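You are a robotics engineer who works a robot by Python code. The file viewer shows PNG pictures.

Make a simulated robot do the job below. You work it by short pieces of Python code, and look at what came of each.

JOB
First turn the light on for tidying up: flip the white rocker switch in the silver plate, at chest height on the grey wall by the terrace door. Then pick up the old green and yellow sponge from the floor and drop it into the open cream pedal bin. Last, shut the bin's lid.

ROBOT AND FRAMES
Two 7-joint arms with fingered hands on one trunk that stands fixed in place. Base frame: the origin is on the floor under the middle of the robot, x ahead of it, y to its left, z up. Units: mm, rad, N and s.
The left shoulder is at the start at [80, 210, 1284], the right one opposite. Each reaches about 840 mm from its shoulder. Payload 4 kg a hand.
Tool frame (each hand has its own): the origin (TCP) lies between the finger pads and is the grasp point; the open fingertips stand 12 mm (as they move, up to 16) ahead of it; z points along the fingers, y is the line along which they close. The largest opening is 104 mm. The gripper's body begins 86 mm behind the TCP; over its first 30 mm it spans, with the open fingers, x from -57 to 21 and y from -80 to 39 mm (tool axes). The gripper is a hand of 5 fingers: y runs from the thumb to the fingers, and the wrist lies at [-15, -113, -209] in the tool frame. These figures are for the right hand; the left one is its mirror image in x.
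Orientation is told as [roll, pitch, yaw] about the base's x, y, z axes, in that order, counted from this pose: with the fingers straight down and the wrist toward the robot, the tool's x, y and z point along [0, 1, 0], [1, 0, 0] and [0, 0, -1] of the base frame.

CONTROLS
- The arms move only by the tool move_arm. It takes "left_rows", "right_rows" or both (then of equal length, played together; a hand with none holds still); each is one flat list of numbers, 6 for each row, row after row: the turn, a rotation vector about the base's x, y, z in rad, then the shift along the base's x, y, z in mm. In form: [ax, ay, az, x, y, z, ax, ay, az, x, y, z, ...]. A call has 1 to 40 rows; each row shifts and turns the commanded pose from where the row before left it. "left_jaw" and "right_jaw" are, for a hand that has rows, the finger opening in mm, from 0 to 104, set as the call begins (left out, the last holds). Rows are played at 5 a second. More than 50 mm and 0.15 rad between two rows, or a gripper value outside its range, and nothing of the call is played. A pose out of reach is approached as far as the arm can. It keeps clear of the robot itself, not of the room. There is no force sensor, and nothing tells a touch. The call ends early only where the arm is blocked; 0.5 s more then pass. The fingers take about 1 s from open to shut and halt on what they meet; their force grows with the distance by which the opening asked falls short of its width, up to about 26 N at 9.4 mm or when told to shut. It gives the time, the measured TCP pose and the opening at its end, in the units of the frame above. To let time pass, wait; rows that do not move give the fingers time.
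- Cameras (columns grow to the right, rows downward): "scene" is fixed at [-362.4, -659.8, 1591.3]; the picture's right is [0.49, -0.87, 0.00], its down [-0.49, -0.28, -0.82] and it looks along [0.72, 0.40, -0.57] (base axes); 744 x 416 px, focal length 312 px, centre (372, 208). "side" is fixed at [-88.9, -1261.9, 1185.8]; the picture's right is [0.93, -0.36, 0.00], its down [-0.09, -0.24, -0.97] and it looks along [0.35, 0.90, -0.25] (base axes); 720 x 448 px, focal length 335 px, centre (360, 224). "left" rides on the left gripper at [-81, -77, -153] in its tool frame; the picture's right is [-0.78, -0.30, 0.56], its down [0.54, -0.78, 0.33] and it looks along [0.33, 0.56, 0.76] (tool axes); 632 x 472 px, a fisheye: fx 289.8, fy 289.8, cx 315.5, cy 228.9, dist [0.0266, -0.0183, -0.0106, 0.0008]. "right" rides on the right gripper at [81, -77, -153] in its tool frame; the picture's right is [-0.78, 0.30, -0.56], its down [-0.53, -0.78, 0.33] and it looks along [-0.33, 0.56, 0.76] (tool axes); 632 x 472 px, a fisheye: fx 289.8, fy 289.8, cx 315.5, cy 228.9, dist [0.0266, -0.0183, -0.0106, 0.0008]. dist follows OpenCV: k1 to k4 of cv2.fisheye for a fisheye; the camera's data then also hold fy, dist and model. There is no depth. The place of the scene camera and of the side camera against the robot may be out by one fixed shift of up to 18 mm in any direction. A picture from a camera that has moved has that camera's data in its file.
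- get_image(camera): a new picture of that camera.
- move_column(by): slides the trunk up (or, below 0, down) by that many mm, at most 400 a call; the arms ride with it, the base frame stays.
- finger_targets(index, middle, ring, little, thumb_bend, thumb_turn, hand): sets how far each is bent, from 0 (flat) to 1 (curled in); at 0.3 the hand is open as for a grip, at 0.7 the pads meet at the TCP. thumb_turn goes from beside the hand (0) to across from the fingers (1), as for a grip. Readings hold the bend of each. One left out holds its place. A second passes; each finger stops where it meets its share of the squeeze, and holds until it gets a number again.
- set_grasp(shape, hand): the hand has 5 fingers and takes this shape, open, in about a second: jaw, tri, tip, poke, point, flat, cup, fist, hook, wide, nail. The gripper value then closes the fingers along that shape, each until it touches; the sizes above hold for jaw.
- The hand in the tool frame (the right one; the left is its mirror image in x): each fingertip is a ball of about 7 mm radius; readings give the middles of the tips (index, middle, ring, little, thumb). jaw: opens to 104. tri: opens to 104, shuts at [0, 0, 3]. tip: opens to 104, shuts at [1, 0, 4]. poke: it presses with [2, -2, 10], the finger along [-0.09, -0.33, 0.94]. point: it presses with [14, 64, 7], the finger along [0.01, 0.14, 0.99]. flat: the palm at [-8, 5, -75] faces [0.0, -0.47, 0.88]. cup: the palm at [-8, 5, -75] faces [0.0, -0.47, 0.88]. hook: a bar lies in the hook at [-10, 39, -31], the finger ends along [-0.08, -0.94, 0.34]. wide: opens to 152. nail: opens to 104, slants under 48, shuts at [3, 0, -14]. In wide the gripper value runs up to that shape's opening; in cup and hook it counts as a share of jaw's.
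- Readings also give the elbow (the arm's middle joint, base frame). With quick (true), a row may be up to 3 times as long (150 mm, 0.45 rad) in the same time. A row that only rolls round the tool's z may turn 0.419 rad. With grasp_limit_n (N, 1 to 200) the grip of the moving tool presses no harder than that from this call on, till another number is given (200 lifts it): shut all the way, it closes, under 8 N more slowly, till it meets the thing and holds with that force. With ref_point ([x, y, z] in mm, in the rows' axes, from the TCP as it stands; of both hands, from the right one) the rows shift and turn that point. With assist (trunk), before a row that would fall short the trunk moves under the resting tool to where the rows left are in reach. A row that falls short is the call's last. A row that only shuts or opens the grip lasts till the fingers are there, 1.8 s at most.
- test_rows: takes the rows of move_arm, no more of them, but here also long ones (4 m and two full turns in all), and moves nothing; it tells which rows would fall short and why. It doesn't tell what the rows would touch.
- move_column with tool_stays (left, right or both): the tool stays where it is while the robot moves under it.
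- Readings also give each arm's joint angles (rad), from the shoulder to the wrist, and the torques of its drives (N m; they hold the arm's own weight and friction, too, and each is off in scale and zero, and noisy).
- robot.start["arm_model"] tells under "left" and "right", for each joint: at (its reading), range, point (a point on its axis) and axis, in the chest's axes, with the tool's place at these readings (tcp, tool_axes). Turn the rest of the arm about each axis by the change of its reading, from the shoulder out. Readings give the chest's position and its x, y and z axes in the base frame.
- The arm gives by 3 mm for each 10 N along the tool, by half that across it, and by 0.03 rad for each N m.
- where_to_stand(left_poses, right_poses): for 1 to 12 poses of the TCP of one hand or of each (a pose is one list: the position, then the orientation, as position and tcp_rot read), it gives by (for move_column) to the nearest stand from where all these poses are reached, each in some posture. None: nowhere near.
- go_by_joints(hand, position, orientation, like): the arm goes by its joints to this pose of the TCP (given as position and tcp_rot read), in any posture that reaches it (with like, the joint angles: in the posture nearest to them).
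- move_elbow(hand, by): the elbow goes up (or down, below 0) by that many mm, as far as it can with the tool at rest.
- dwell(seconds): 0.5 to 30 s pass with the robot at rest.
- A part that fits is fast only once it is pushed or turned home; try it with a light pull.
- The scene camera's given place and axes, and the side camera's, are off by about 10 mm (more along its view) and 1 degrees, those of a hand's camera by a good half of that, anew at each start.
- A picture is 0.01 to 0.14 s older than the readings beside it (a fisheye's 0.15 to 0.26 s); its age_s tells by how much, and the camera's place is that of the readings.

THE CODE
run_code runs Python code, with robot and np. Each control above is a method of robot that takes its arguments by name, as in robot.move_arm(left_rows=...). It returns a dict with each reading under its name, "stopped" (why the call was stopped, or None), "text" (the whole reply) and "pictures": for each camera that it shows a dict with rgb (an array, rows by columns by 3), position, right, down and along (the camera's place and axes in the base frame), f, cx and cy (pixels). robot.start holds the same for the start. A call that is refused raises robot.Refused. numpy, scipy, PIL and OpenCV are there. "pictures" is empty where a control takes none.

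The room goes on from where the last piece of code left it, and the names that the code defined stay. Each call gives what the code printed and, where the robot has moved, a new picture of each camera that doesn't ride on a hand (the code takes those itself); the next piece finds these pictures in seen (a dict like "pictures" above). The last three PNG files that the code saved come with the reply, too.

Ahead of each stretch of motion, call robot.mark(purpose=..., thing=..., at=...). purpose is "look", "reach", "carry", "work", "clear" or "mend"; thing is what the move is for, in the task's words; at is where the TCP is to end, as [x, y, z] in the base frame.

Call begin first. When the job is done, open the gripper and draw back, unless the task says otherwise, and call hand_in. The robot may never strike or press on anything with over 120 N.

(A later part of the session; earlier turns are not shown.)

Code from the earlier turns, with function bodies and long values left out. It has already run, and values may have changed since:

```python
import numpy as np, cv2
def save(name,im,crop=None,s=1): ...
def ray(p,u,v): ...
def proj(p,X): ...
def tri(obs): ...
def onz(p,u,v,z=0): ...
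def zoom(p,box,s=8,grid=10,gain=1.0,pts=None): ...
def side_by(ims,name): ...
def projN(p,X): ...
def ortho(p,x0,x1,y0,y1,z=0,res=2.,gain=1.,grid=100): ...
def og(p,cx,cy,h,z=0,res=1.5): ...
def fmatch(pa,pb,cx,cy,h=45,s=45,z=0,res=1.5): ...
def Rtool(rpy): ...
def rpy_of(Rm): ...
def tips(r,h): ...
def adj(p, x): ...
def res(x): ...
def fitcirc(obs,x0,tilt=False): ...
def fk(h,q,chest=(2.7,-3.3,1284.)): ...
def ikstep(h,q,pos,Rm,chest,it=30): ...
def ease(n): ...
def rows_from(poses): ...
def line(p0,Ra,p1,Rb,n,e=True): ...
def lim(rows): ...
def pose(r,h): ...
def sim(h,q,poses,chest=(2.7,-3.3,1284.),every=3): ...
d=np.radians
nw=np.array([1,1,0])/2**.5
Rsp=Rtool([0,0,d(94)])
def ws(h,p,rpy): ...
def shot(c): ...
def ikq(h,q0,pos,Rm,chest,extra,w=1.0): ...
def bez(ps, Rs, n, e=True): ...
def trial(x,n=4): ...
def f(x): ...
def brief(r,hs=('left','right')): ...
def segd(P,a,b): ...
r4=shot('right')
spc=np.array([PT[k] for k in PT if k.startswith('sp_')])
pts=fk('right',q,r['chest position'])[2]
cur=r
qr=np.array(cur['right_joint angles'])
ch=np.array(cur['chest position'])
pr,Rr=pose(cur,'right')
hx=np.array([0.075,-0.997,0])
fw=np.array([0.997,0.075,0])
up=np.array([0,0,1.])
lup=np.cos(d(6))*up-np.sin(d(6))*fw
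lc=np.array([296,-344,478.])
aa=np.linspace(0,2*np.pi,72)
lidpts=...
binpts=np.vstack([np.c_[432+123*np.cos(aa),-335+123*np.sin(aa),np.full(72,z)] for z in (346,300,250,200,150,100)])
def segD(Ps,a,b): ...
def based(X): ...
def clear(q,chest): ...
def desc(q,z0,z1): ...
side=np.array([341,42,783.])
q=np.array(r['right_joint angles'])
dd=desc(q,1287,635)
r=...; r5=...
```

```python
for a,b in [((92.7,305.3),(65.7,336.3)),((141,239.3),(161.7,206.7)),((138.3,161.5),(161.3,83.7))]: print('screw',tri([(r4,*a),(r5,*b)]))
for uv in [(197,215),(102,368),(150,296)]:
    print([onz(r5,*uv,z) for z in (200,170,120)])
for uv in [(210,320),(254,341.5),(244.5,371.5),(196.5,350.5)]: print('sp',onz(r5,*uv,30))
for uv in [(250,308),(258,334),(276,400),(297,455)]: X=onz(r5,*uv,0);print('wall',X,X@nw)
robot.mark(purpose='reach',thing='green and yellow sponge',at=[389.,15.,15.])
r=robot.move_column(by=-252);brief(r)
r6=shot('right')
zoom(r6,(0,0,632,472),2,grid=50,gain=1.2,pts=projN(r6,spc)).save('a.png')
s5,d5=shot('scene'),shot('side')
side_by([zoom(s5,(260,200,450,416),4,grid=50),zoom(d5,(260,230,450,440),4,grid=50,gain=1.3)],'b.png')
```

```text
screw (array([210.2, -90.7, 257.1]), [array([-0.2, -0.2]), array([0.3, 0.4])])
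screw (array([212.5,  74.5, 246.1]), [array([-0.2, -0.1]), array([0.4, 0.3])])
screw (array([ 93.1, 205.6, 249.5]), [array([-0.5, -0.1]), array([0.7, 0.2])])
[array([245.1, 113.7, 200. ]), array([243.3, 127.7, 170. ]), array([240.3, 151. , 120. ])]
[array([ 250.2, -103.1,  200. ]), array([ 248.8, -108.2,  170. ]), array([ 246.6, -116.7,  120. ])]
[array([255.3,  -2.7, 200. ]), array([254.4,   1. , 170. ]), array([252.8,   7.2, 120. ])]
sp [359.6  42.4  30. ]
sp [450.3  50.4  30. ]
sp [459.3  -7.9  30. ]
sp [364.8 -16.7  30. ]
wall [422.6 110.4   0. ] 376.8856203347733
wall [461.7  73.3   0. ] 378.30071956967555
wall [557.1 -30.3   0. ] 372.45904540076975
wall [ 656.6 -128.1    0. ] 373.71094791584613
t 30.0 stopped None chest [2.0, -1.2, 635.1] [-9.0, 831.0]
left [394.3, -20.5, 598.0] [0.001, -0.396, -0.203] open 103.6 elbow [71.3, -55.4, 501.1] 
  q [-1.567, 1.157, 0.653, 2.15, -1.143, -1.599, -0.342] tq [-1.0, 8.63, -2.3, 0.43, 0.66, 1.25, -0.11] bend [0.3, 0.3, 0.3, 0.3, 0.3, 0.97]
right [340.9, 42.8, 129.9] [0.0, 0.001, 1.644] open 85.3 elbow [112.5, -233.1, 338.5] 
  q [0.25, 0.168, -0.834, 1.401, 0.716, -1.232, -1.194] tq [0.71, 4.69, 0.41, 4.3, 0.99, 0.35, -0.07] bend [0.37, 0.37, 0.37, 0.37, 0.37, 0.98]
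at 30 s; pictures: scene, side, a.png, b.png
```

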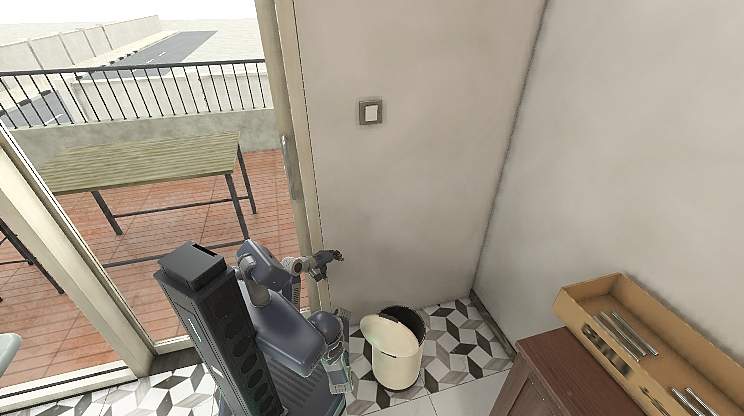

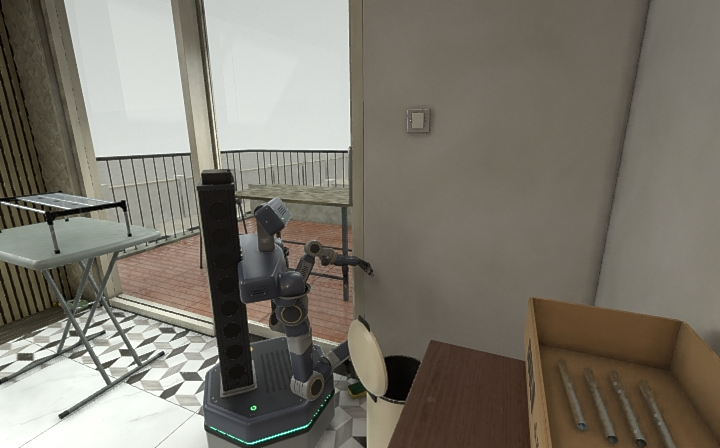

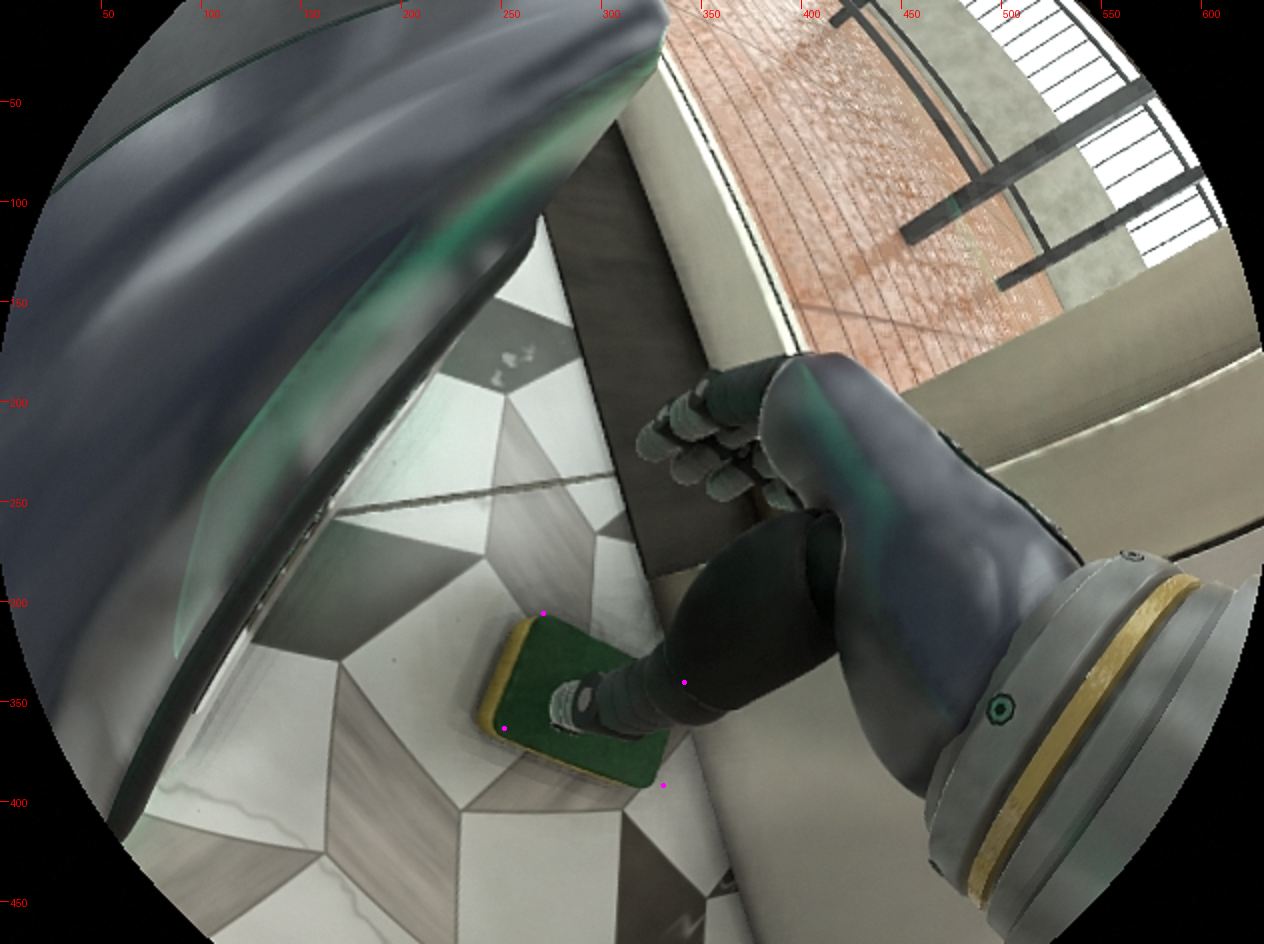

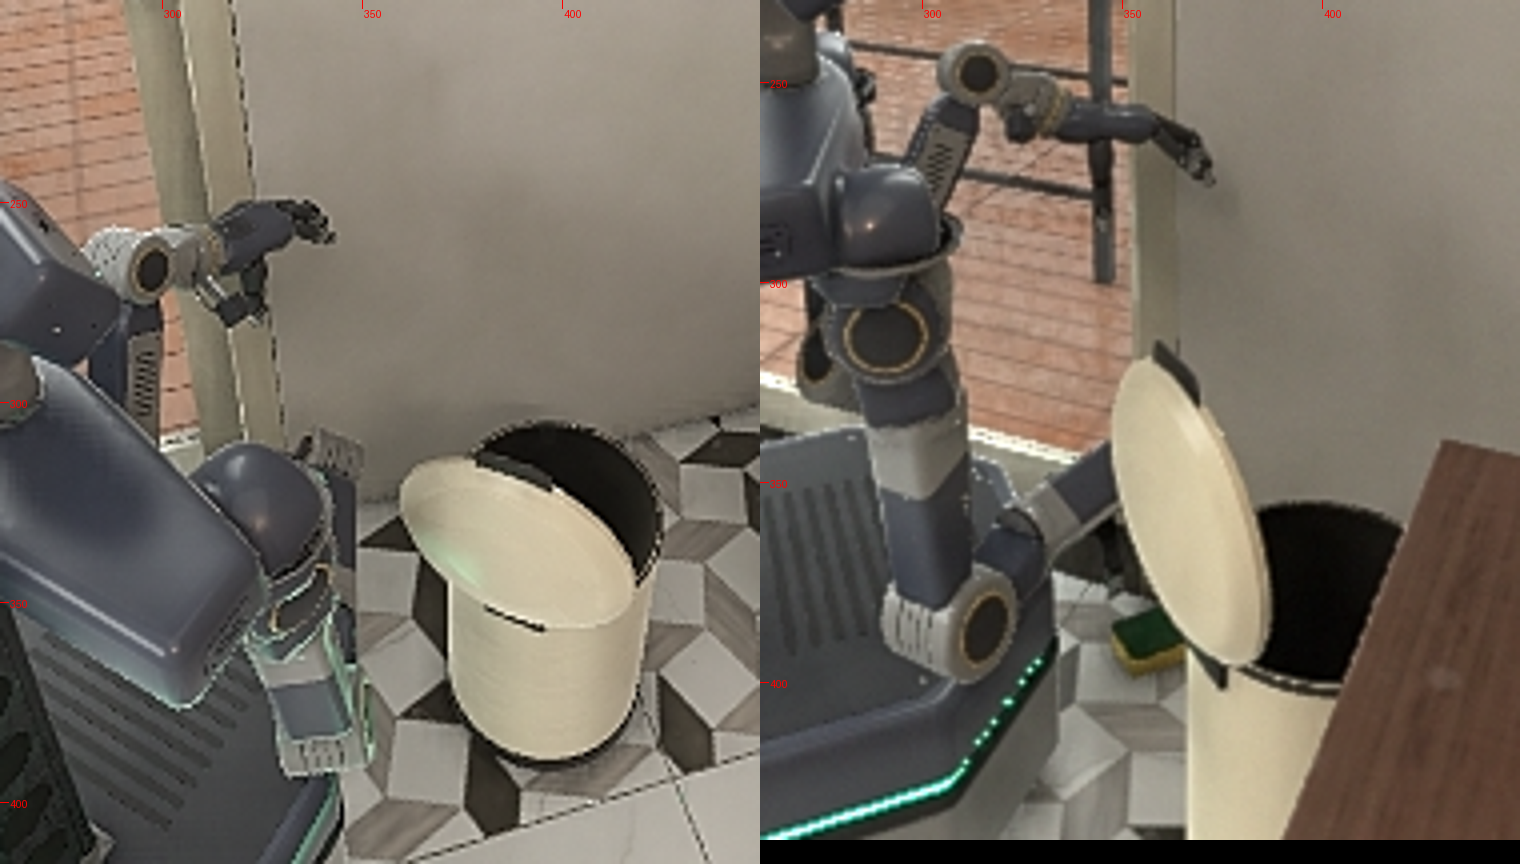

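```python
cur=r;qr=np.array(cur['right_joint angles']);ch=np.array(cur['chest position']);pr,Rr=pose(cur,'right')
for a,b in [((268,305.5),(209,320)),((245.5,363.5),(196,350.5)),((326,396),(244.5,371.5))]:
    print(onz(r6,*a,30),onz(r6,*a,33),tri([(r6,*a),(r5,*b)]))
for uv in [(323,290),(347,375),(362,420),(380,462)]: X=onz(r6,*uv,0);print('wall',X,X@nw)
for uv in [(60,422),(165,255),(265,125)]: print('base',onz(r6,*uv,200),onz(r6,*uv,150),onz(r6,*uv,50))
gp=np.array([388,15,17.])
path3=bez([pr,np.array([380,20,125.]),np.array([388,15,90.]),gp],[Rr,Rsp,Rsp,Rsp],9)
q=qr.copy()
def based(X):
    h=max(X[0]-255,(X[0]+abs(X[1])-365)/2**.5,abs(X[1])-255);v=X[2]-250
    return np.hypot(max(h,0),max(v,0)) if max(h,v)>0 else max(h,v)
for p,Rm in path3:
    q,e=ikstep('right',q,p,Rm,ch);print(p,clear(q,ch))
print(robot.test_rows(right_rows=rows_from(path3))['text'])
zoom(r6,(225,290,365,410),8,grid=10,gain=1.6,pts=projN(r6,spc)).save('a.png')
```

```text
[354.5  41.3  30. ] [353.5  40.3  33. ] (array([359.2,  44.2,  18.9]), [array([0.3, 1.1]), array([-0.2, -0.6])])
[360.1 -19.1  30. ] [359.  -19.4  33. ] (array([368.7, -16.3,   6.4]), [array([ 0.1, -0.4]), array([-0.1,  0.2])])
[457.  -13.4  30. ] [454.7 -13.8  33. ] (array([462.7,  -9.8,  21.9]), [array([ 0.6, -2.2]), array([-0.4,  1.3])])
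wall [420.1 106.3   0. ] 372.2478391412508
wall [498.4  25.5   0. ] 370.46998682292724
wall [548.5 -21.7   0. ] 372.53007225878963
wall [612.2 -73.5   0. ] 380.90484976105074
base [255.9 -84.6 200. ] [ 251.1 -106.8  150. ] [ 241.5 -151.2   50. ]
base [258.5 -21.5 200. ] [255.2  -7.9 150. ] [248.7  19.3  50. ]
base [256.3  48.7 200. ] [251.8 102.1 150. ] [242.8 208.7  50. ]
[340.9  42.8 129.9] {'lid': 80, 'bin': 97, 'camBase': 11, 'elbBase': 26, 'faBase': 60}
[348.9  38.1 128.4] {'lid': 75, 'bin': 91, 'camBase': 13, 'elbBase': 27, 'faBase': 61}
[358.6  32.4 124.6] {'lid': 70, 'bin': 83, 'camBase': 16, 'elbBase': 28, 'faBase': 63}
[368.1  26.9 117.4] {'lid': 65, 'bin': 75, 'camBase': 19, 'elbBase': 29, 'faBase': 63}
[376.   22.2 106.2] {'lid': 62, 'bin': 69, 'camBase': 22, 'elbBase': 31, 'faBase': 61}
[381.7  18.8  90.8] {'lid': 61, 'bin': 65, 'camBase': 27, 'elbBase': 33, 'faBase': 58}
[385.3  16.6  72.1] {'lid': 61, 'bin': 60, 'camBase': 31, 'elbBase': 36, 'faBase': 53}
[387.1  15.5  51.7] {'lid': 62, 'bin': 58, 'camBase': 33, 'elbBase': 38, 'faBase': 47}
[387.9  15.1  32.3] {'lid': 60, 'bin': 58, 'camBase': 33, 'elbBase': 41, 'faBase': 43}
[388.  15.  17.] {'lid': 52, 'bin': 59, 'camBase': 34, 'elbBase': 43, 'faBase': 39}
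every row is in reach
right fingertips at the last pose, as now bent (base frame): [[379.0, 64.0, 13.0], [396.0, 65.0, 13.0], [412.0, 67.0, 16.0], [428.0, 68.0, 33.0], [392.0, -37.0, 14.0]]
at 30 s; pictures: scene, side, a.png
```

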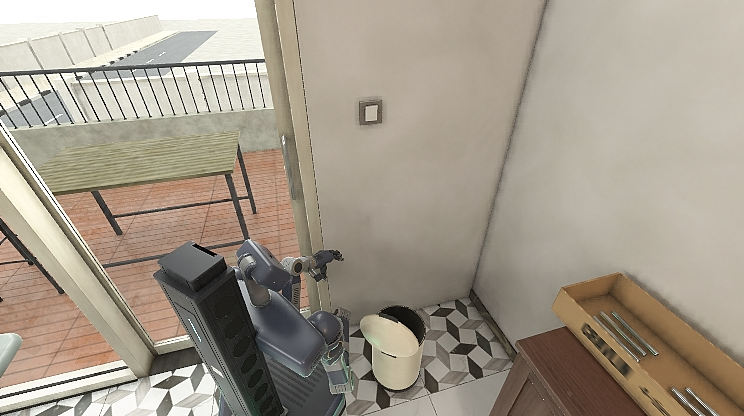

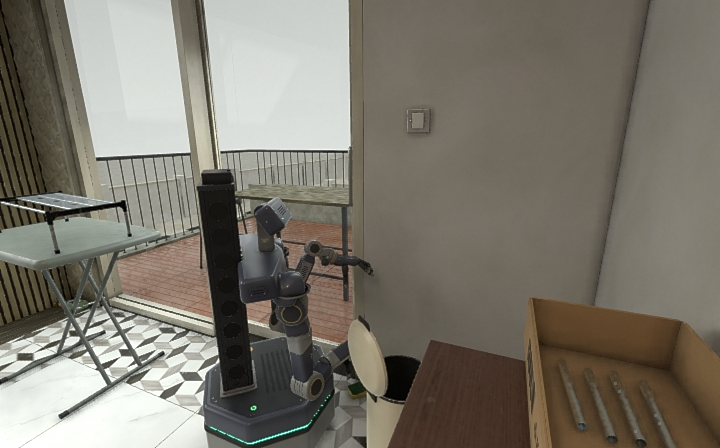

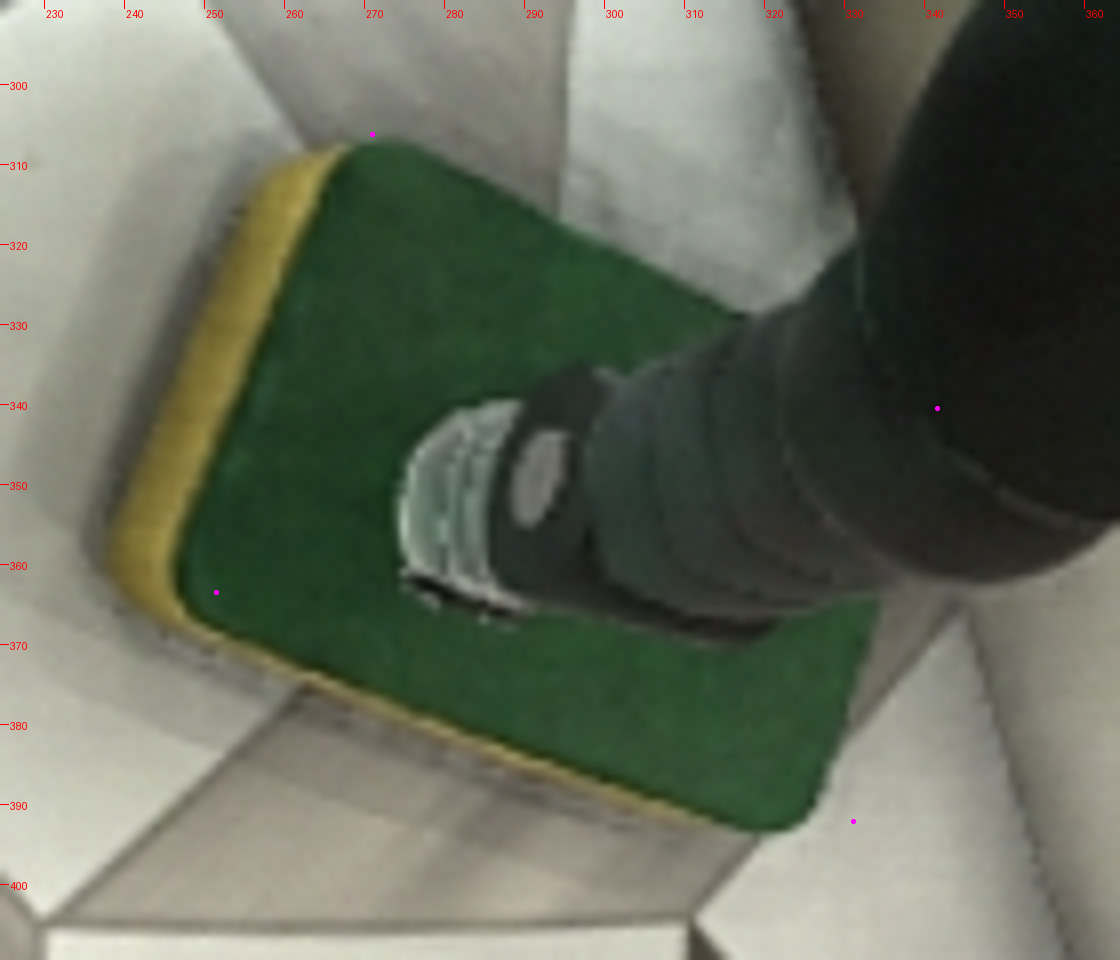

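```python
gp=np.array([387,13,20.])
path3=bez([pr,np.array([381,19,128.]),np.array([387,13,95.]),gp],[Rr,Rsp,Rsp,Rsp],8)
robot.mark(purpose='reach',thing='green and yellow sponge',at=gp.tolist())
r=robot.move_arm(right_rows=rows_from(path3));brief(r,('right',));print(tips(r,'right'))
r7=shot('right')
zoom(r7,(100,100,550,472),3,grid=50,gain=1.4).save('a.png')
d5=shot('side');zoom(d5,(300,330,400,420),8,grid=50,gain=1.6).save('b.png')
```

```text
t 32.0 stopped None chest [2.2, -1.2, 635.1] [-9.0, 831.0]
right [386.4, 14.0, 19.3] [0.0, 0.001, 1.644] open 85.3 elbow [169.8, -230.3, 348.3] 
  q [0.113, 0.354, -0.764, 0.822, 1.012, -0.949, -1.552] tq [1.18, 7.4, 1.06, 4.32, 0.77, -0.05, 0.02] bend [0.37, 0.37, 0.37, 0.37, 0.37, 0.98]
[[376.3  63.5  14.7]
 [394.3  65.   14.3]
 [409.2  66.5  18.6]
 [425.5  68.2  35.5]
 [390.  -35.6  16. ]]
at 32 s; pictures: scene, side, a.png, b.png
```

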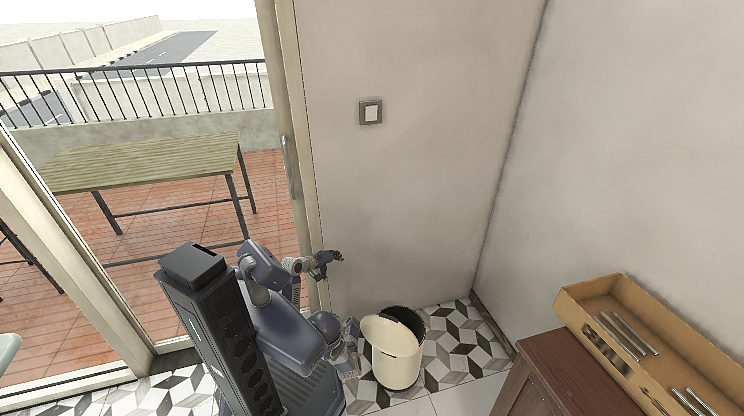

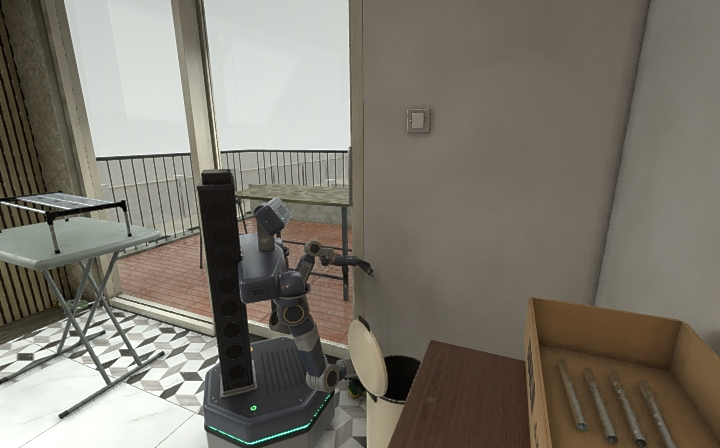

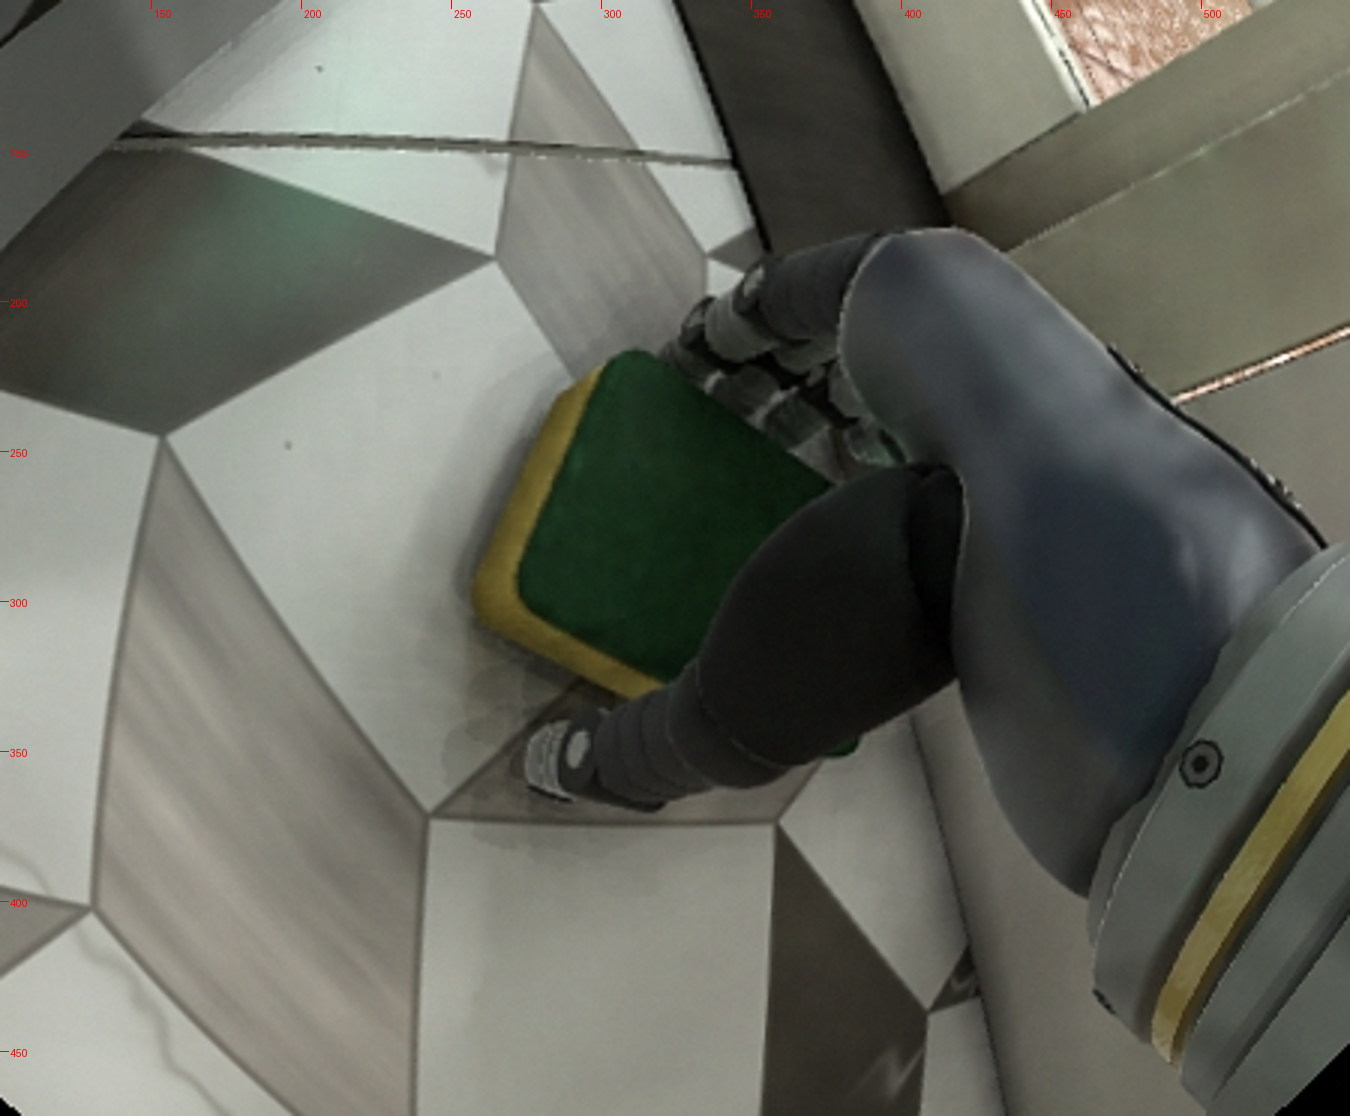

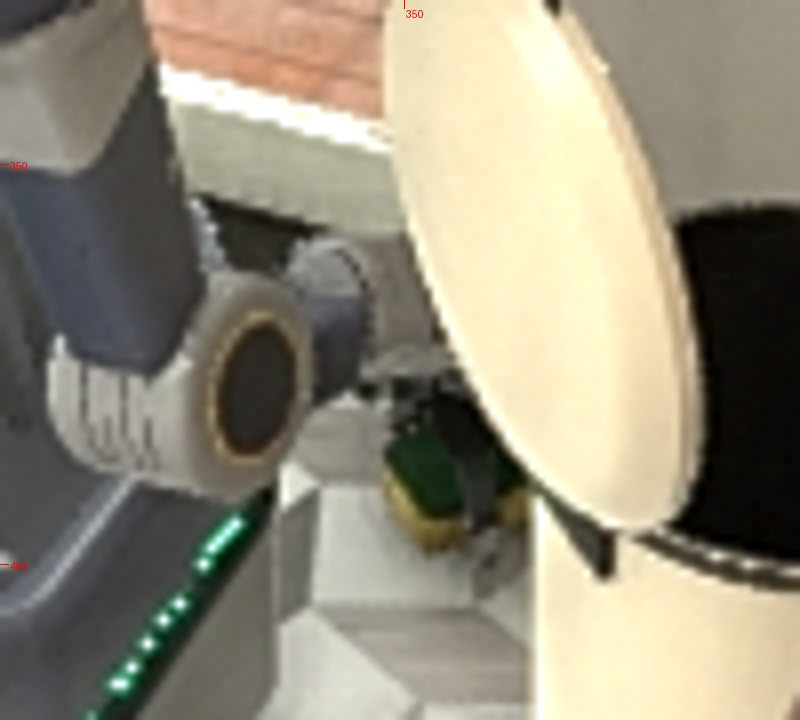

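```python
robot.mark(purpose='reach',thing='green and yellow sponge',at=gp.tolist())
r=robot.move_arm(right_rows=[0.]*6,right_jaw=40,grasp_limit_n=12);brief(r,('right',));print(tips(r,'right'))
r7=shot('right')
zoom(r7,(200,150,480,400),4,grid=50,gain=1.6).save('a.png')
```

```text
t 33.1 stopped None chest [2.2, -1.2, 635.1] [-9.0, 831.0]
right [386.3, 14.0, 19.5] [0.0, 0.001, 1.644] open 51.2 elbow [169.8, -230.3, 348.3] 
  q [0.115, 0.353, -0.764, 0.824, 1.011, -0.949, -1.55] tq [0.66, 7.62, 0.96, 4.05, 0.88, -0.08, 0.01] bend [0.52, 0.52, 0.54, 0.55, 0.49, 0.99]
[[377.7  43.3  16. ]
 [395.2  44.2  15.2]
 [412.1  43.5  19.8]
 [425.7  46.9  30.9]
 [388.  -21.4  16.4]]
at 33 s; pictures: scene, side, a.png
```

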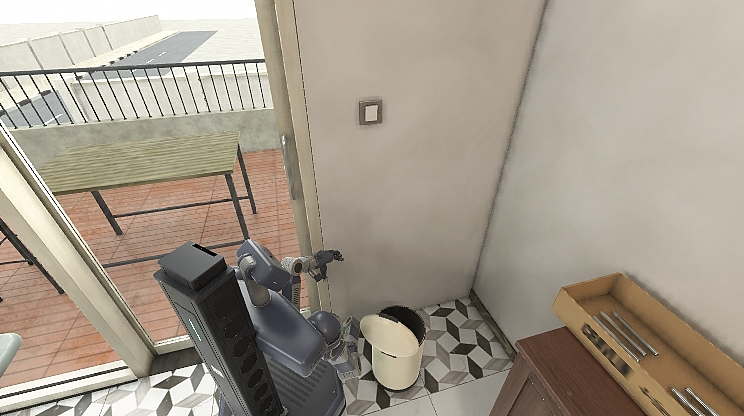

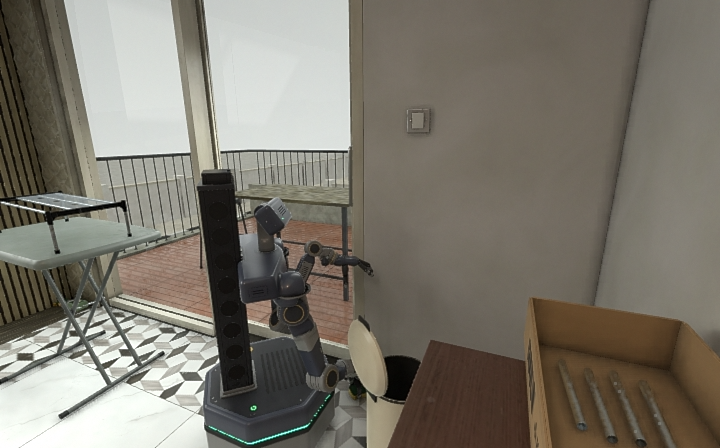

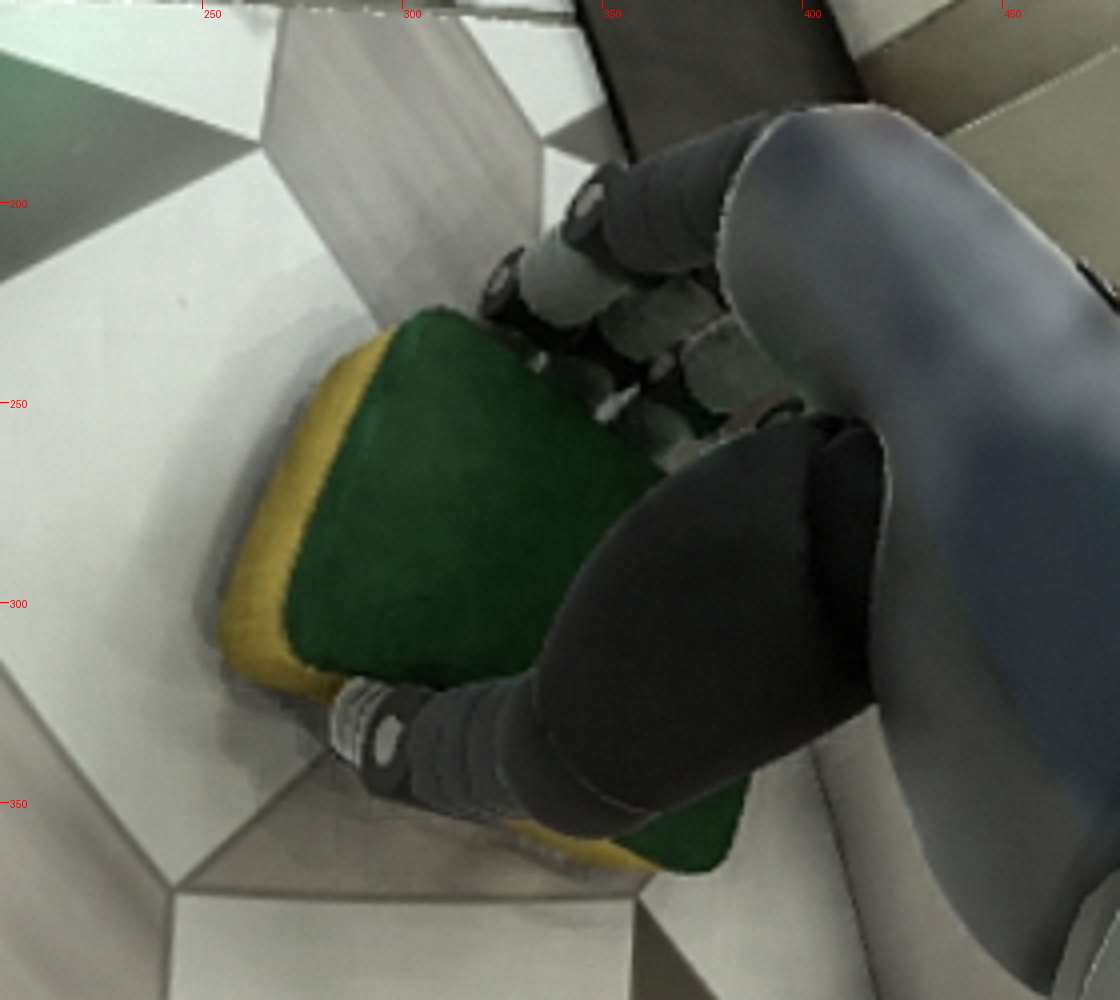

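```python
cur=r;qr=np.array(cur['right_joint angles']);ch=np.array(cur['chest position']);pr,Rr=pose(cur,'right')
top=np.array([348,38,150.])
path4=bez([pr,np.array([387,10,95.]),np.array([381,17,140.]),top],[Rr,Rsp,Rsp,Rsp],7)
q=qr.copy()
for p,Rm in path4: q,e=ikstep('right',q,p,Rm,ch)
print(desc(q,635,1000));qtop=q
hinge=np.array([313,-344,348.])
def lidframe(a):  # a = opening angle; returns direction along lid, outward normal
    return np.cos(a)*fw+np.sin(a)*up,-np.sin(a)*fw+np.cos(a)*up
def report(q,poses,c2,every=2):
    for i,(p,Rm) in enumerate(poses):
        q,e=ikstep('right',q,p,Rm,c2)
        if i%every==0 or i==len(poses)-1:
            c=clear(q,c2);print('  ',p,np.round(q,2).tolist(),fk('right',q,c2)[2][3],c['lid'],c['bin'],'e%.3f'%e)
    return q
for zc in (960,1000):
    c2=[ch[0],ch[1],zc];s0=top+[0,0,zc-635]
    Rdrop=Rtool([0,0,d(95)]);drop=np.array([428,-333,395.])
    p5=bez([s0,np.array([440,-60,s0[2]+10]),np.array([440,-333,s0[2]+10]),drop],[Rsp,Rsp,Rdrop,Rdrop],14)
    print(zc,'carry');q=report(qtop,p5,c2)
    Rl_=Rtool([0,d(-5),d(15)])
    p6=bez([drop,np.array([440,-335,680.]),np.array([325,-340,720.]),np.array([318,-340,570.])],[Rdrop,Rdrop,Rl_,Rl_],14)
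    print('to lid');q=report(q,p6,c2)
    p7=[]
    for a in np.linspace(100,0,8):
        u,nn=lidframe(d(a));Rm=Rtool([0,d(-5-20*(100-a)/100),d(15)])
        p7.append((hinge+205*u+28*nn-Rm@[0,-59.5,2],Rm))
    print('push');q=report(q,p7,c2)
```

```text
{'lid': 37, 'bin': 89, 'camBase': 32, 'elbBase': 26, 'faBase': 69}
960 carry
   [348.  38. 475.] [0.26, 0.19, -0.82, 1.45, 0.73, -1.29, -1.17] [ 117.1 -233.9  663.5] 111 292 e0.000
   [372.7   4.1 477.6] [0.32, 0.23, -0.78, 1.41, 0.77, -1.36, -1.26] [ 126.1 -239.3  665.2] 104 267 e0.000
   [399.8 -57.5 479.4] [0.44, 0.27, -0.72, 1.37, 0.82, -1.46, -1.42] [ 133.7 -249.   667.7] 86 228 e0.000
   [ 420.4 -140.5  476.7] [0.59, 0.34, -0.65, 1.27, 0.85, -1.58, -1.62] [ 143.9 -266.   672.7] 65 187 e0.000
   [ 431.2 -225.7  465.9] [0.71, 0.44, -0.6, 1.11, 0.87, -1.65, -1.83] [ 158.4 -290.6  682.4] 52 165 e0.000
   [ 433.5 -291.4  445.7] [0.77, 0.54, -0.58, 0.89, 0.88, -1.65, -2.01] [ 173.6 -314.7  695.6] 47 159 e0.000
   [ 431.1 -325.4  419.2] [0.77, 0.62, -0.57, 0.69, 0.89, -1.59, -2.15] [ 186.8 -328.3  706.6] 41 149 e0.000
   [ 428. -333.  395.] [0.75, 0.65, -0.56, 0.54, 0.91, -1.51, -2.24] [ 196.4 -331.   712.2] 39 133 e0.000
to lid
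   [ 428. -333.  395.] [0.75, 0.65, -0.56, 0.54, 0.91, -1.51, -2.24] [ 196.4 -331.   712.2] 39 133 e0.000
   [ 428.1 -333.7  472.6] [0.86, 0.59, -0.56, 0.92, 0.88, -1.73, -2.03] [ 171.6 -330.9  701.9] 48 199 e0.000
   [ 417.7 -334.9  559.6] [0.94, 0.54, -0.5, 1.27, 0.91, -1.92, -1.74] [ 153.9 -326.5  694.3] 85 282 e0.000
   [ 394.7 -336.4  626.1] [1.01, 0.46, -0.39, 1.6, 0.94, -2.0, -1.39] [ 134.7 -311.3  683.6] 94 316 e0.000
   [ 365.1 -338.   654.8] [1.09, 0.31, -0.3, 1.88, 0.89, -1.98, -1.12] [ 109.1 -277.9  669.6] 112 319 e0.000
   [ 338.7 -339.2  644.7] [1.16, 0.11, -0.25, 2.05, 0.78, -1.88, -1.03] [  81.3 -224.   660.4] 97 335 e0.000
   [ 323.  -339.9  609. ] [1.21, -0.08, -0.21, 2.08, 0.69, -1.72, -1.09] [  60.9 -170.2  663.1] 57 308 e0.000
   [ 318. -340.  570.] [1.22, -0.17, -0.19, 2.01, 0.67, -1.6, -1.19] [  52.3 -143.6  668.4] 19 269 e0.000
push
   [ 307.1 -333.4  552.2] [1.23, -0.24, -0.17, 2.0, 0.67, -1.56, -1.27] [  47.4 -125.6  673.5] -2 251 e0.000
   [ 407.7 -326.1  564.3] [1.13, -0.06, -0.37, 1.85, 0.68, -1.35, -1.02] [  58.6 -180.2  662.1] 60 273 e0.000
   [ 498.4 -319.5  526.7] [1.02, 0.12, -0.49, 1.52, 0.8, -1.0, -1.0] [  81.1 -228.6  660.7] 50 233 e0.000
   [ 556.7 -315.5  450. ] [0.89, 0.27, -0.54, 1.05, 1.2, -0.66, -1.33] [ 112.2 -264.7  667.1] -11 144 e0.000
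   [ 568.7 -314.9  403. ] [0.77, 0.35, -0.49, 0.74, 1.63, -0.58, -1.77] [ 136.2 -276.3  673.3] -33 95 e0.000
1000 carry
   [348.  38. 515.] [0.26, 0.19, -0.82, 1.45, 0.73, -1.29, -1.17] [ 117.1 -233.9  703.5] 132 320 e0.000
   [372.7   4.1 517.6] [0.32, 0.23, -0.78, 1.41, 0.77, -1.36, -1.26] [ 126.1 -239.3  705.2] 127 297 e0.000
   [399.8 -57.5 518.8] [0.44, 0.27, -0.72, 1.37, 0.82, -1.46, -1.42] [ 133.7 -249.   707.7] 120 261 e0.000
   [ 420.4 -140.5  513.9] [0.59, 0.34, -0.65, 1.27, 0.85, -1.57, -1.62] [ 143.8 -265.8  712.6] 95 223 e0.000
   [ 431.2 -225.7  497.8] [0.7, 0.44, -0.6, 1.08, 0.87, -1.63, -1.84] [ 158.8 -290.3  722.4] 66 197 e0.000
   [ 433.5 -291.4  468.2] [0.75, 0.55, -0.58, 0.82, 0.89, -1.6, -2.05] [ 176.9 -314.5  736.7] 51 180 e0.000
   [ 431.1 -325.4  429.9] [0.72, 0.65, -0.56, 0.52, 0.92, -1.49, -2.23] [ 199.5 -328.4  752.4] 41 158 e0.000
   [ 428. -333.  395.] [0.63, 0.75, -0.52, 0.19, 0.98, -1.36, -2.4] [ 230.3 -330.1  770.7] 39 133 e0.000
to lid
   [ 428. -333.  395.] [0.63, 0.75, -0.52, 0.19, 0.98, -1.36, -2.4] [ 230.3 -330.1  770.7] 39 133 e0.000
   [ 428.1 -333.7  472.6] [0.82, 0.6, -0.57, 0.76, 0.89, -1.62, -2.11] [ 178.1 -330.8  744.3] 48 199 e0.000
   [ 417.7 -334.9  559.6] [0.95, 0.51, -0.53, 1.18, 0.89, -1.82, -1.82] [ 148.6 -321.9  730.9] 100 282 e0.000
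   [ 394.7 -336.4  626.1] [1.05, 0.4, -0.44, 1.53, 0.89, -1.91, -1.49] [ 122.6 -299.6  717.4] 120 337 e0.000
   [ 365.1 -338.   654.8] [1.14, 0.23, -0.35, 1.82, 0.83, -1.89, -1.24] [  95.  -257.6  704.5] 120 358 e0.000
   [ 338.7 -339.2  644.7] [1.21, 0.02, -0.29, 1.98, 0.73, -1.78, -1.15] [  70.5 -199.2  700.3] 97 345 e0.000
   [ 323.  -339.9  609. ] [1.26, -0.15, -0.25, 1.99, 0.67, -1.62, -1.21] [  56.1 -150.2  706.7] 57 308 e0.000
   [ 318. -340.  570.] [1.27, -0.22, -0.22, 1.9, 0.66, -1.5, -1.3] [  51.4 -130.6  711.7] 19 269 e0.000
push
   [ 307.1 -333.4  552.2] [1.28, -0.27, -0.2, 1.88, 0.66, -1.47, -1.38] [  48.6 -115.8  716.4] -2 251 e0.000
   [ 407.7 -326.1  564.3] [1.2, -0.09, -0.42, 1.74, 0.7, -1.25, -1.14] [  56.  -169.5  703.5] 60 273 e0.000
   [ 498.4 -319.5  526.7] [1.08, 0.11, -0.56, 1.39, 0.86, -0.91, -1.11] [  78.8 -228.9  700.7] 54 233 e0.000
   [ 556.7 -315.5  450. ] [0.87, 0.32, -0.6, 0.85, 1.45, -0.58, -1.56] [ 122.1 -276.3  710.9] 4 144 e0.000
   [ 568.7 -314.9  403. ] [0.65, 0.44, -0.42, 0.45, 1.94, -0.6, -2.11] [ 164.7 -283.9  722.4] -13 95 e0.000
at 33 s; pictures: none, as the robot has not moved
```

```python
robot.mark(purpose='carry',thing='green and yellow sponge',at=[428.,-333.,400.])
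r=robot.move_arm(right_rows=rows_from(path4));brief(r,('right',))
r8=shot('right');zoom(r8,(100,100,550,472),2,grid=50,gain=1.4).save('a.png')
q=np.array(r['right_joint angles']);dd=desc(q,635,980);print(dd)
if not r['stopped'] and 45<r['right_opening']<58 and dd['lid']>22:
    r=robot.move_column(by=340);brief(r)
    r8=shot('right');zoom(r8,(0,0,632,472),2,grid=50,gain=1.3).save('b.png')
```

```text
t 35.6 stopped None chest [2.1, -1.2, 635.0] [-9.0, 831.0]
right [349.4, 37.7, 149.2] [-0.004, 0.0, 1.636] open 39.2 elbow [116.2, -232.4, 337.4] 
  q [0.241, 0.182, -0.791, 1.452, 0.716, -1.293, -1.173] tq [0.92, 5.54, 0.73, 4.29, 1.03, 0.17, -0.04] bend [0.56, 0.57, 0.6, 0.62, 0.51, 0.99]
{'lid': 37, 'bin': 88, 'camBase': 33, 'elbBase': 26, 'faBase': 70}
at 36 s; pictures: scene, side, a.png
```

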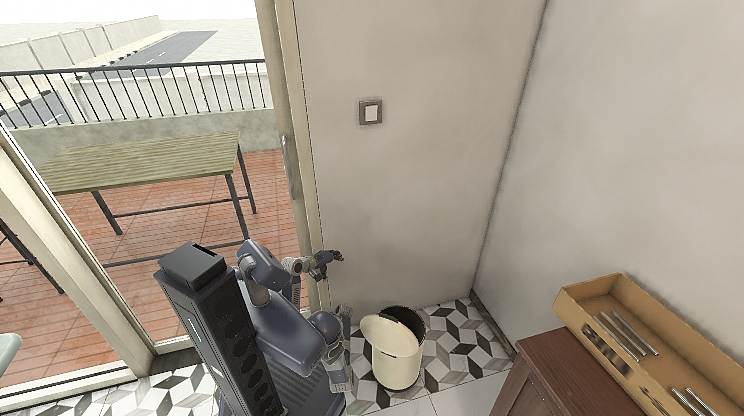

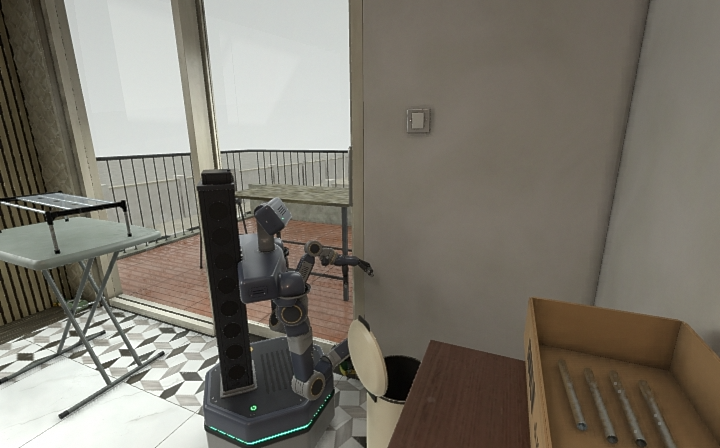

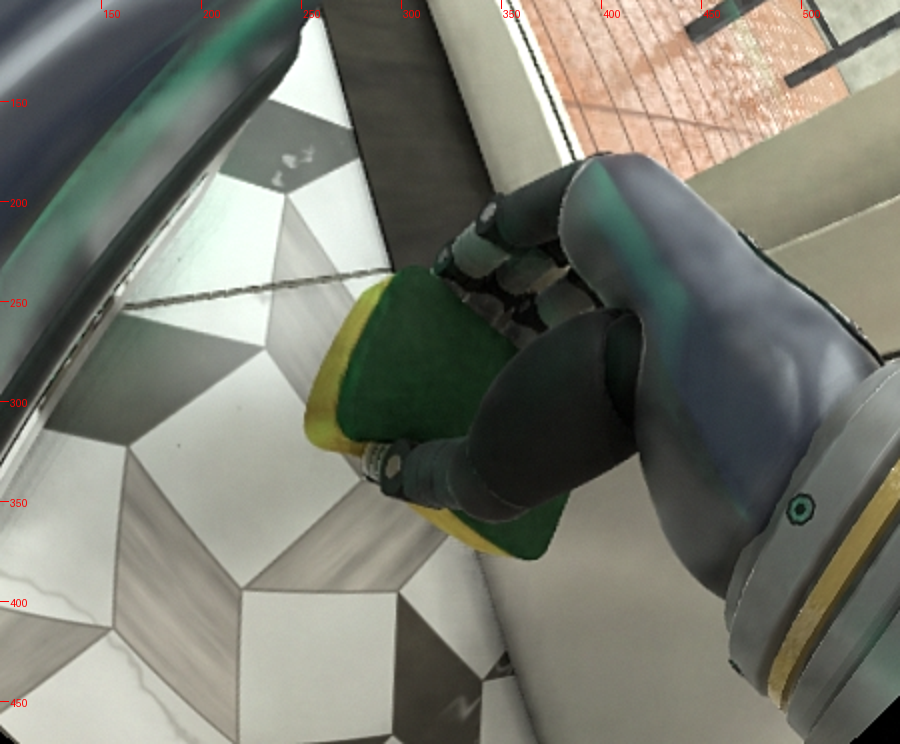

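```python
robot.mark(purpose='carry',thing='green and yellow sponge',at=[428.,-333.,400.])
r=robot.move_column(by=340);brief(r)
r8=shot('right');zoom(r8,(0,0,632,472),2,grid=50,gain=1.3).save('b.png')
cur=r;qr=np.array(cur['right_joint angles']);ch=np.array(cur['chest position']);pr,Rr=pose(cur,'right')
Rdrop=Rtool([0,0,d(95)]);drop=np.array([426,-330,405.])
p5=bez([pr,np.array([430,-60,pr[2]+10]),np.array([440,-330,pr[2]+10]),drop],[Rr,Rsp,Rdrop,Rdrop],14)
q=report(qr,p5,ch);print(lim(rows_from(p5)),[round(p@nw) for p,_ in p5])
print(robot.test_rows(right_rows=rows_from(p5))['text'])
```

```text
t 40.2 stopped None chest [1.2, -1.1, 974.0] [-349.0, 491.0]
left [394.5, -21.4, 938.0] [0.001, -0.396, -0.203] open 103.6 elbow [70.0, -55.3, 839.8] 
  q [-1.566, 1.161, 0.649, 2.149, -1.145, -1.6, -0.342] tq [-0.11, 9.73, -2.72, 0.07, 0.52, 1.03, -0.22] bend [0.3, 0.3, 0.3, 0.3, 0.3, 0.97]
right [350.5, 35.0, 489.0] [-0.004, 0.0, 1.636] open 39.2 elbow [115.0, -235.8, 677.7] 
  q [0.281, 0.188, -0.843, 1.454, 0.724, -1.288, -1.164] tq [0.83, 4.93, 0.82, 4.95, 0.89, 0.19, 0.05] bend [0.56, 0.57, 0.6, 0.62, 0.51, 0.99]
   [350.5  35.  489. ] [0.28, 0.19, -0.84, 1.44, 0.73, -1.29, -1.18] [ 117.3 -235.7  677.8] 118 300 e0.000
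   [372.1   2.  491.6] [0.35, 0.22, -0.8, 1.42, 0.77, -1.35, -1.27] [ 124.1 -240.7  679.3] 114 276 e0.000
   [396.6 -58.4 493.3] [0.47, 0.26, -0.74, 1.38, 0.82, -1.46, -1.42] [ 130.  -249.9  681.4] 97 239 e0.000
   [ 416.5 -140.   490.4] [0.61, 0.33, -0.68, 1.29, 0.85, -1.58, -1.62] [ 139.8 -266.6  686.1] 77 201 e0.000
   [ 427.9 -224.   479.1] [0.72, 0.43, -0.63, 1.12, 0.88, -1.65, -1.82] [ 154.8 -291.3  695.9] 54 178 e0.000
   [ 431.3 -288.9  457.9] [0.78, 0.54, -0.6, 0.9, 0.89, -1.64, -2.01] [ 170.7 -315.3  709.2] 47 170 e0.000
   [ 429.4 -322.5  430.3] [0.78, 0.61, -0.59, 0.68, 0.91, -1.57, -2.15] [ 184.6 -328.6  720.3] 40 158 e0.000
   [ 426. -330.  405.] [0.75, 0.65, -0.58, 0.53, 0.93, -1.5, -2.24] [ 194.6 -331.   725.9] 36 141 e0.000
(14, np.float64(0.003), np.float64(43.9)) [273, 270, 265, 254, 239, 219, 196, 170, 144, 121, 101, 86, 76, 70, 68]
every row is in reach
right fingertips at the last pose, as now bent (base frame): [[417.0, -304.0, 402.0], [434.0, -304.0, 403.0], [451.0, -306.0, 406.0], [466.0, -305.0, 419.0], [426.0, -365.0, 404.0]]
at 40 s; pictures: scene, side, b.png
```

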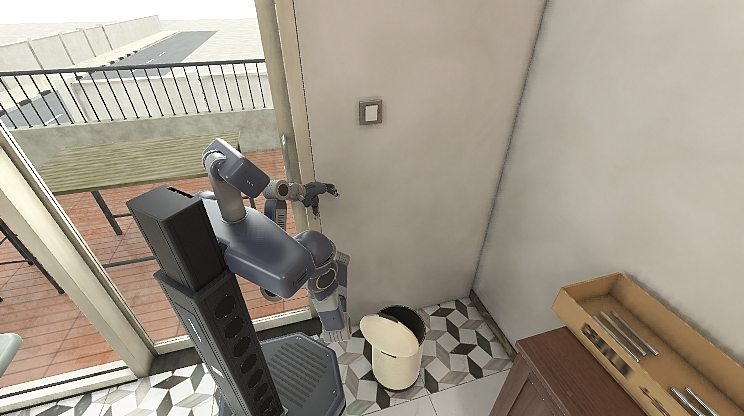

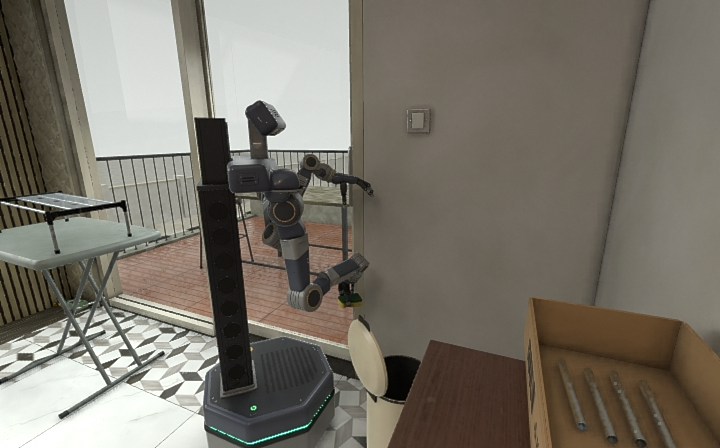

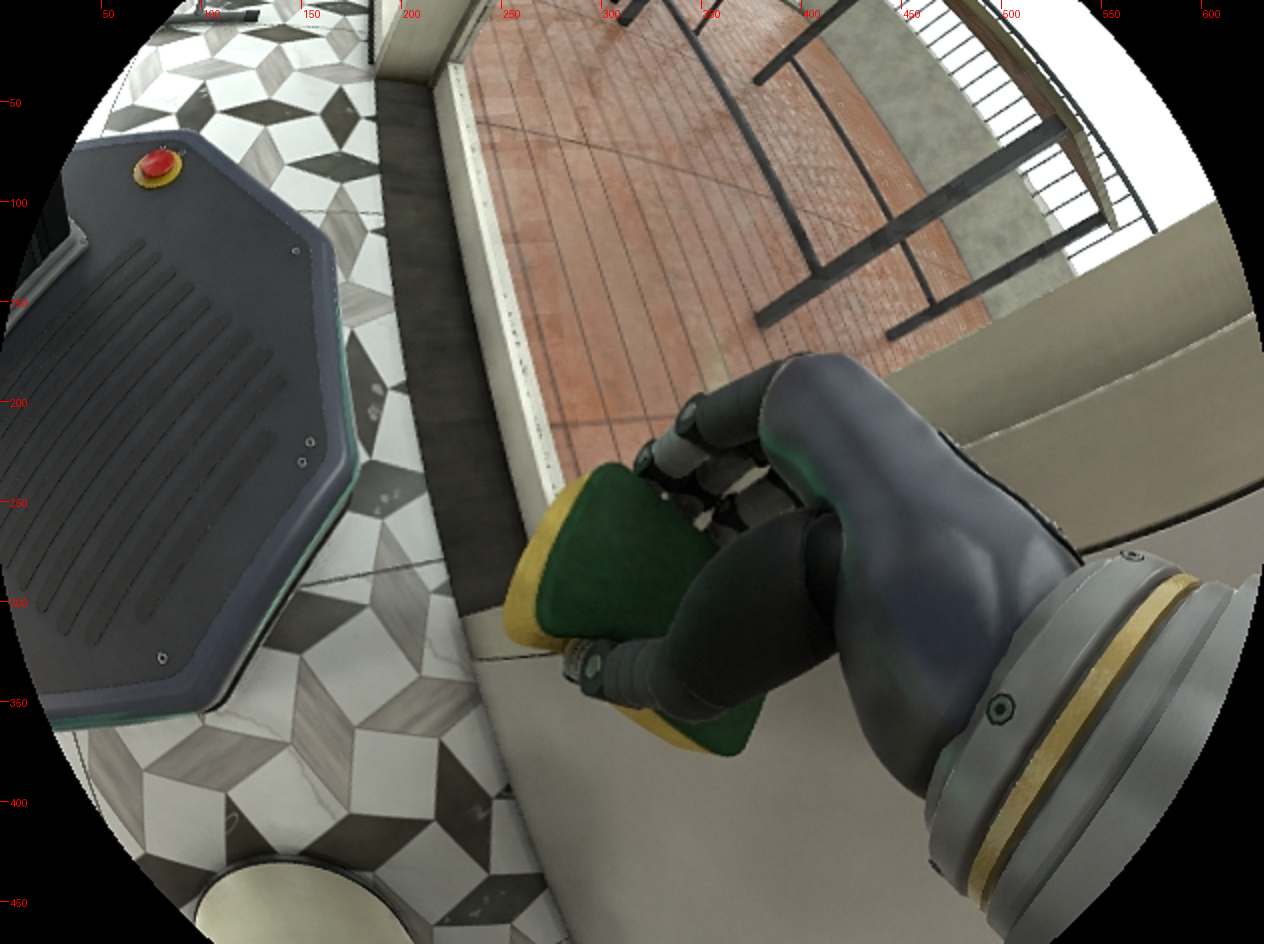

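```python
robot.mark(purpose='carry',thing='green and yellow sponge',at=drop.tolist())
r=robot.move_arm(right_rows=rows_from(p5));brief(r,('right',))
r9=shot('right');zoom(r9,(0,0,632,472),2,grid=50,gain=1.4,pts=projN(r9,binpts[:72:3])).save('a.png')
s5,d5=shot('scene'),shot('side')
side_by([zoom(s5,(300,240,470,410),4,grid=50),zoom(d5,(290,250,460,420),4,grid=50,gain=1.3)],'b.png')
```

```text
t 43.9 stopped None chest [1.6, -2.1, 973.0] [-349.0, 491.0]
right [425.5, -329.3, 406.2] [0.002, -0.002, 1.659] open 39.2 elbow [190.0, -333.3, 721.0] 
  q [0.761, 0.628, -0.574, 0.583, 0.908, -1.52, -2.22] tq [0.95, 10.83, 0.89, 3.62, 0.85, -0.7, 0.01] bend [0.56, 0.57, 0.6, 0.62, 0.51, 0.99]
at 44 s; pictures: scene, side, a.png, b.png
```

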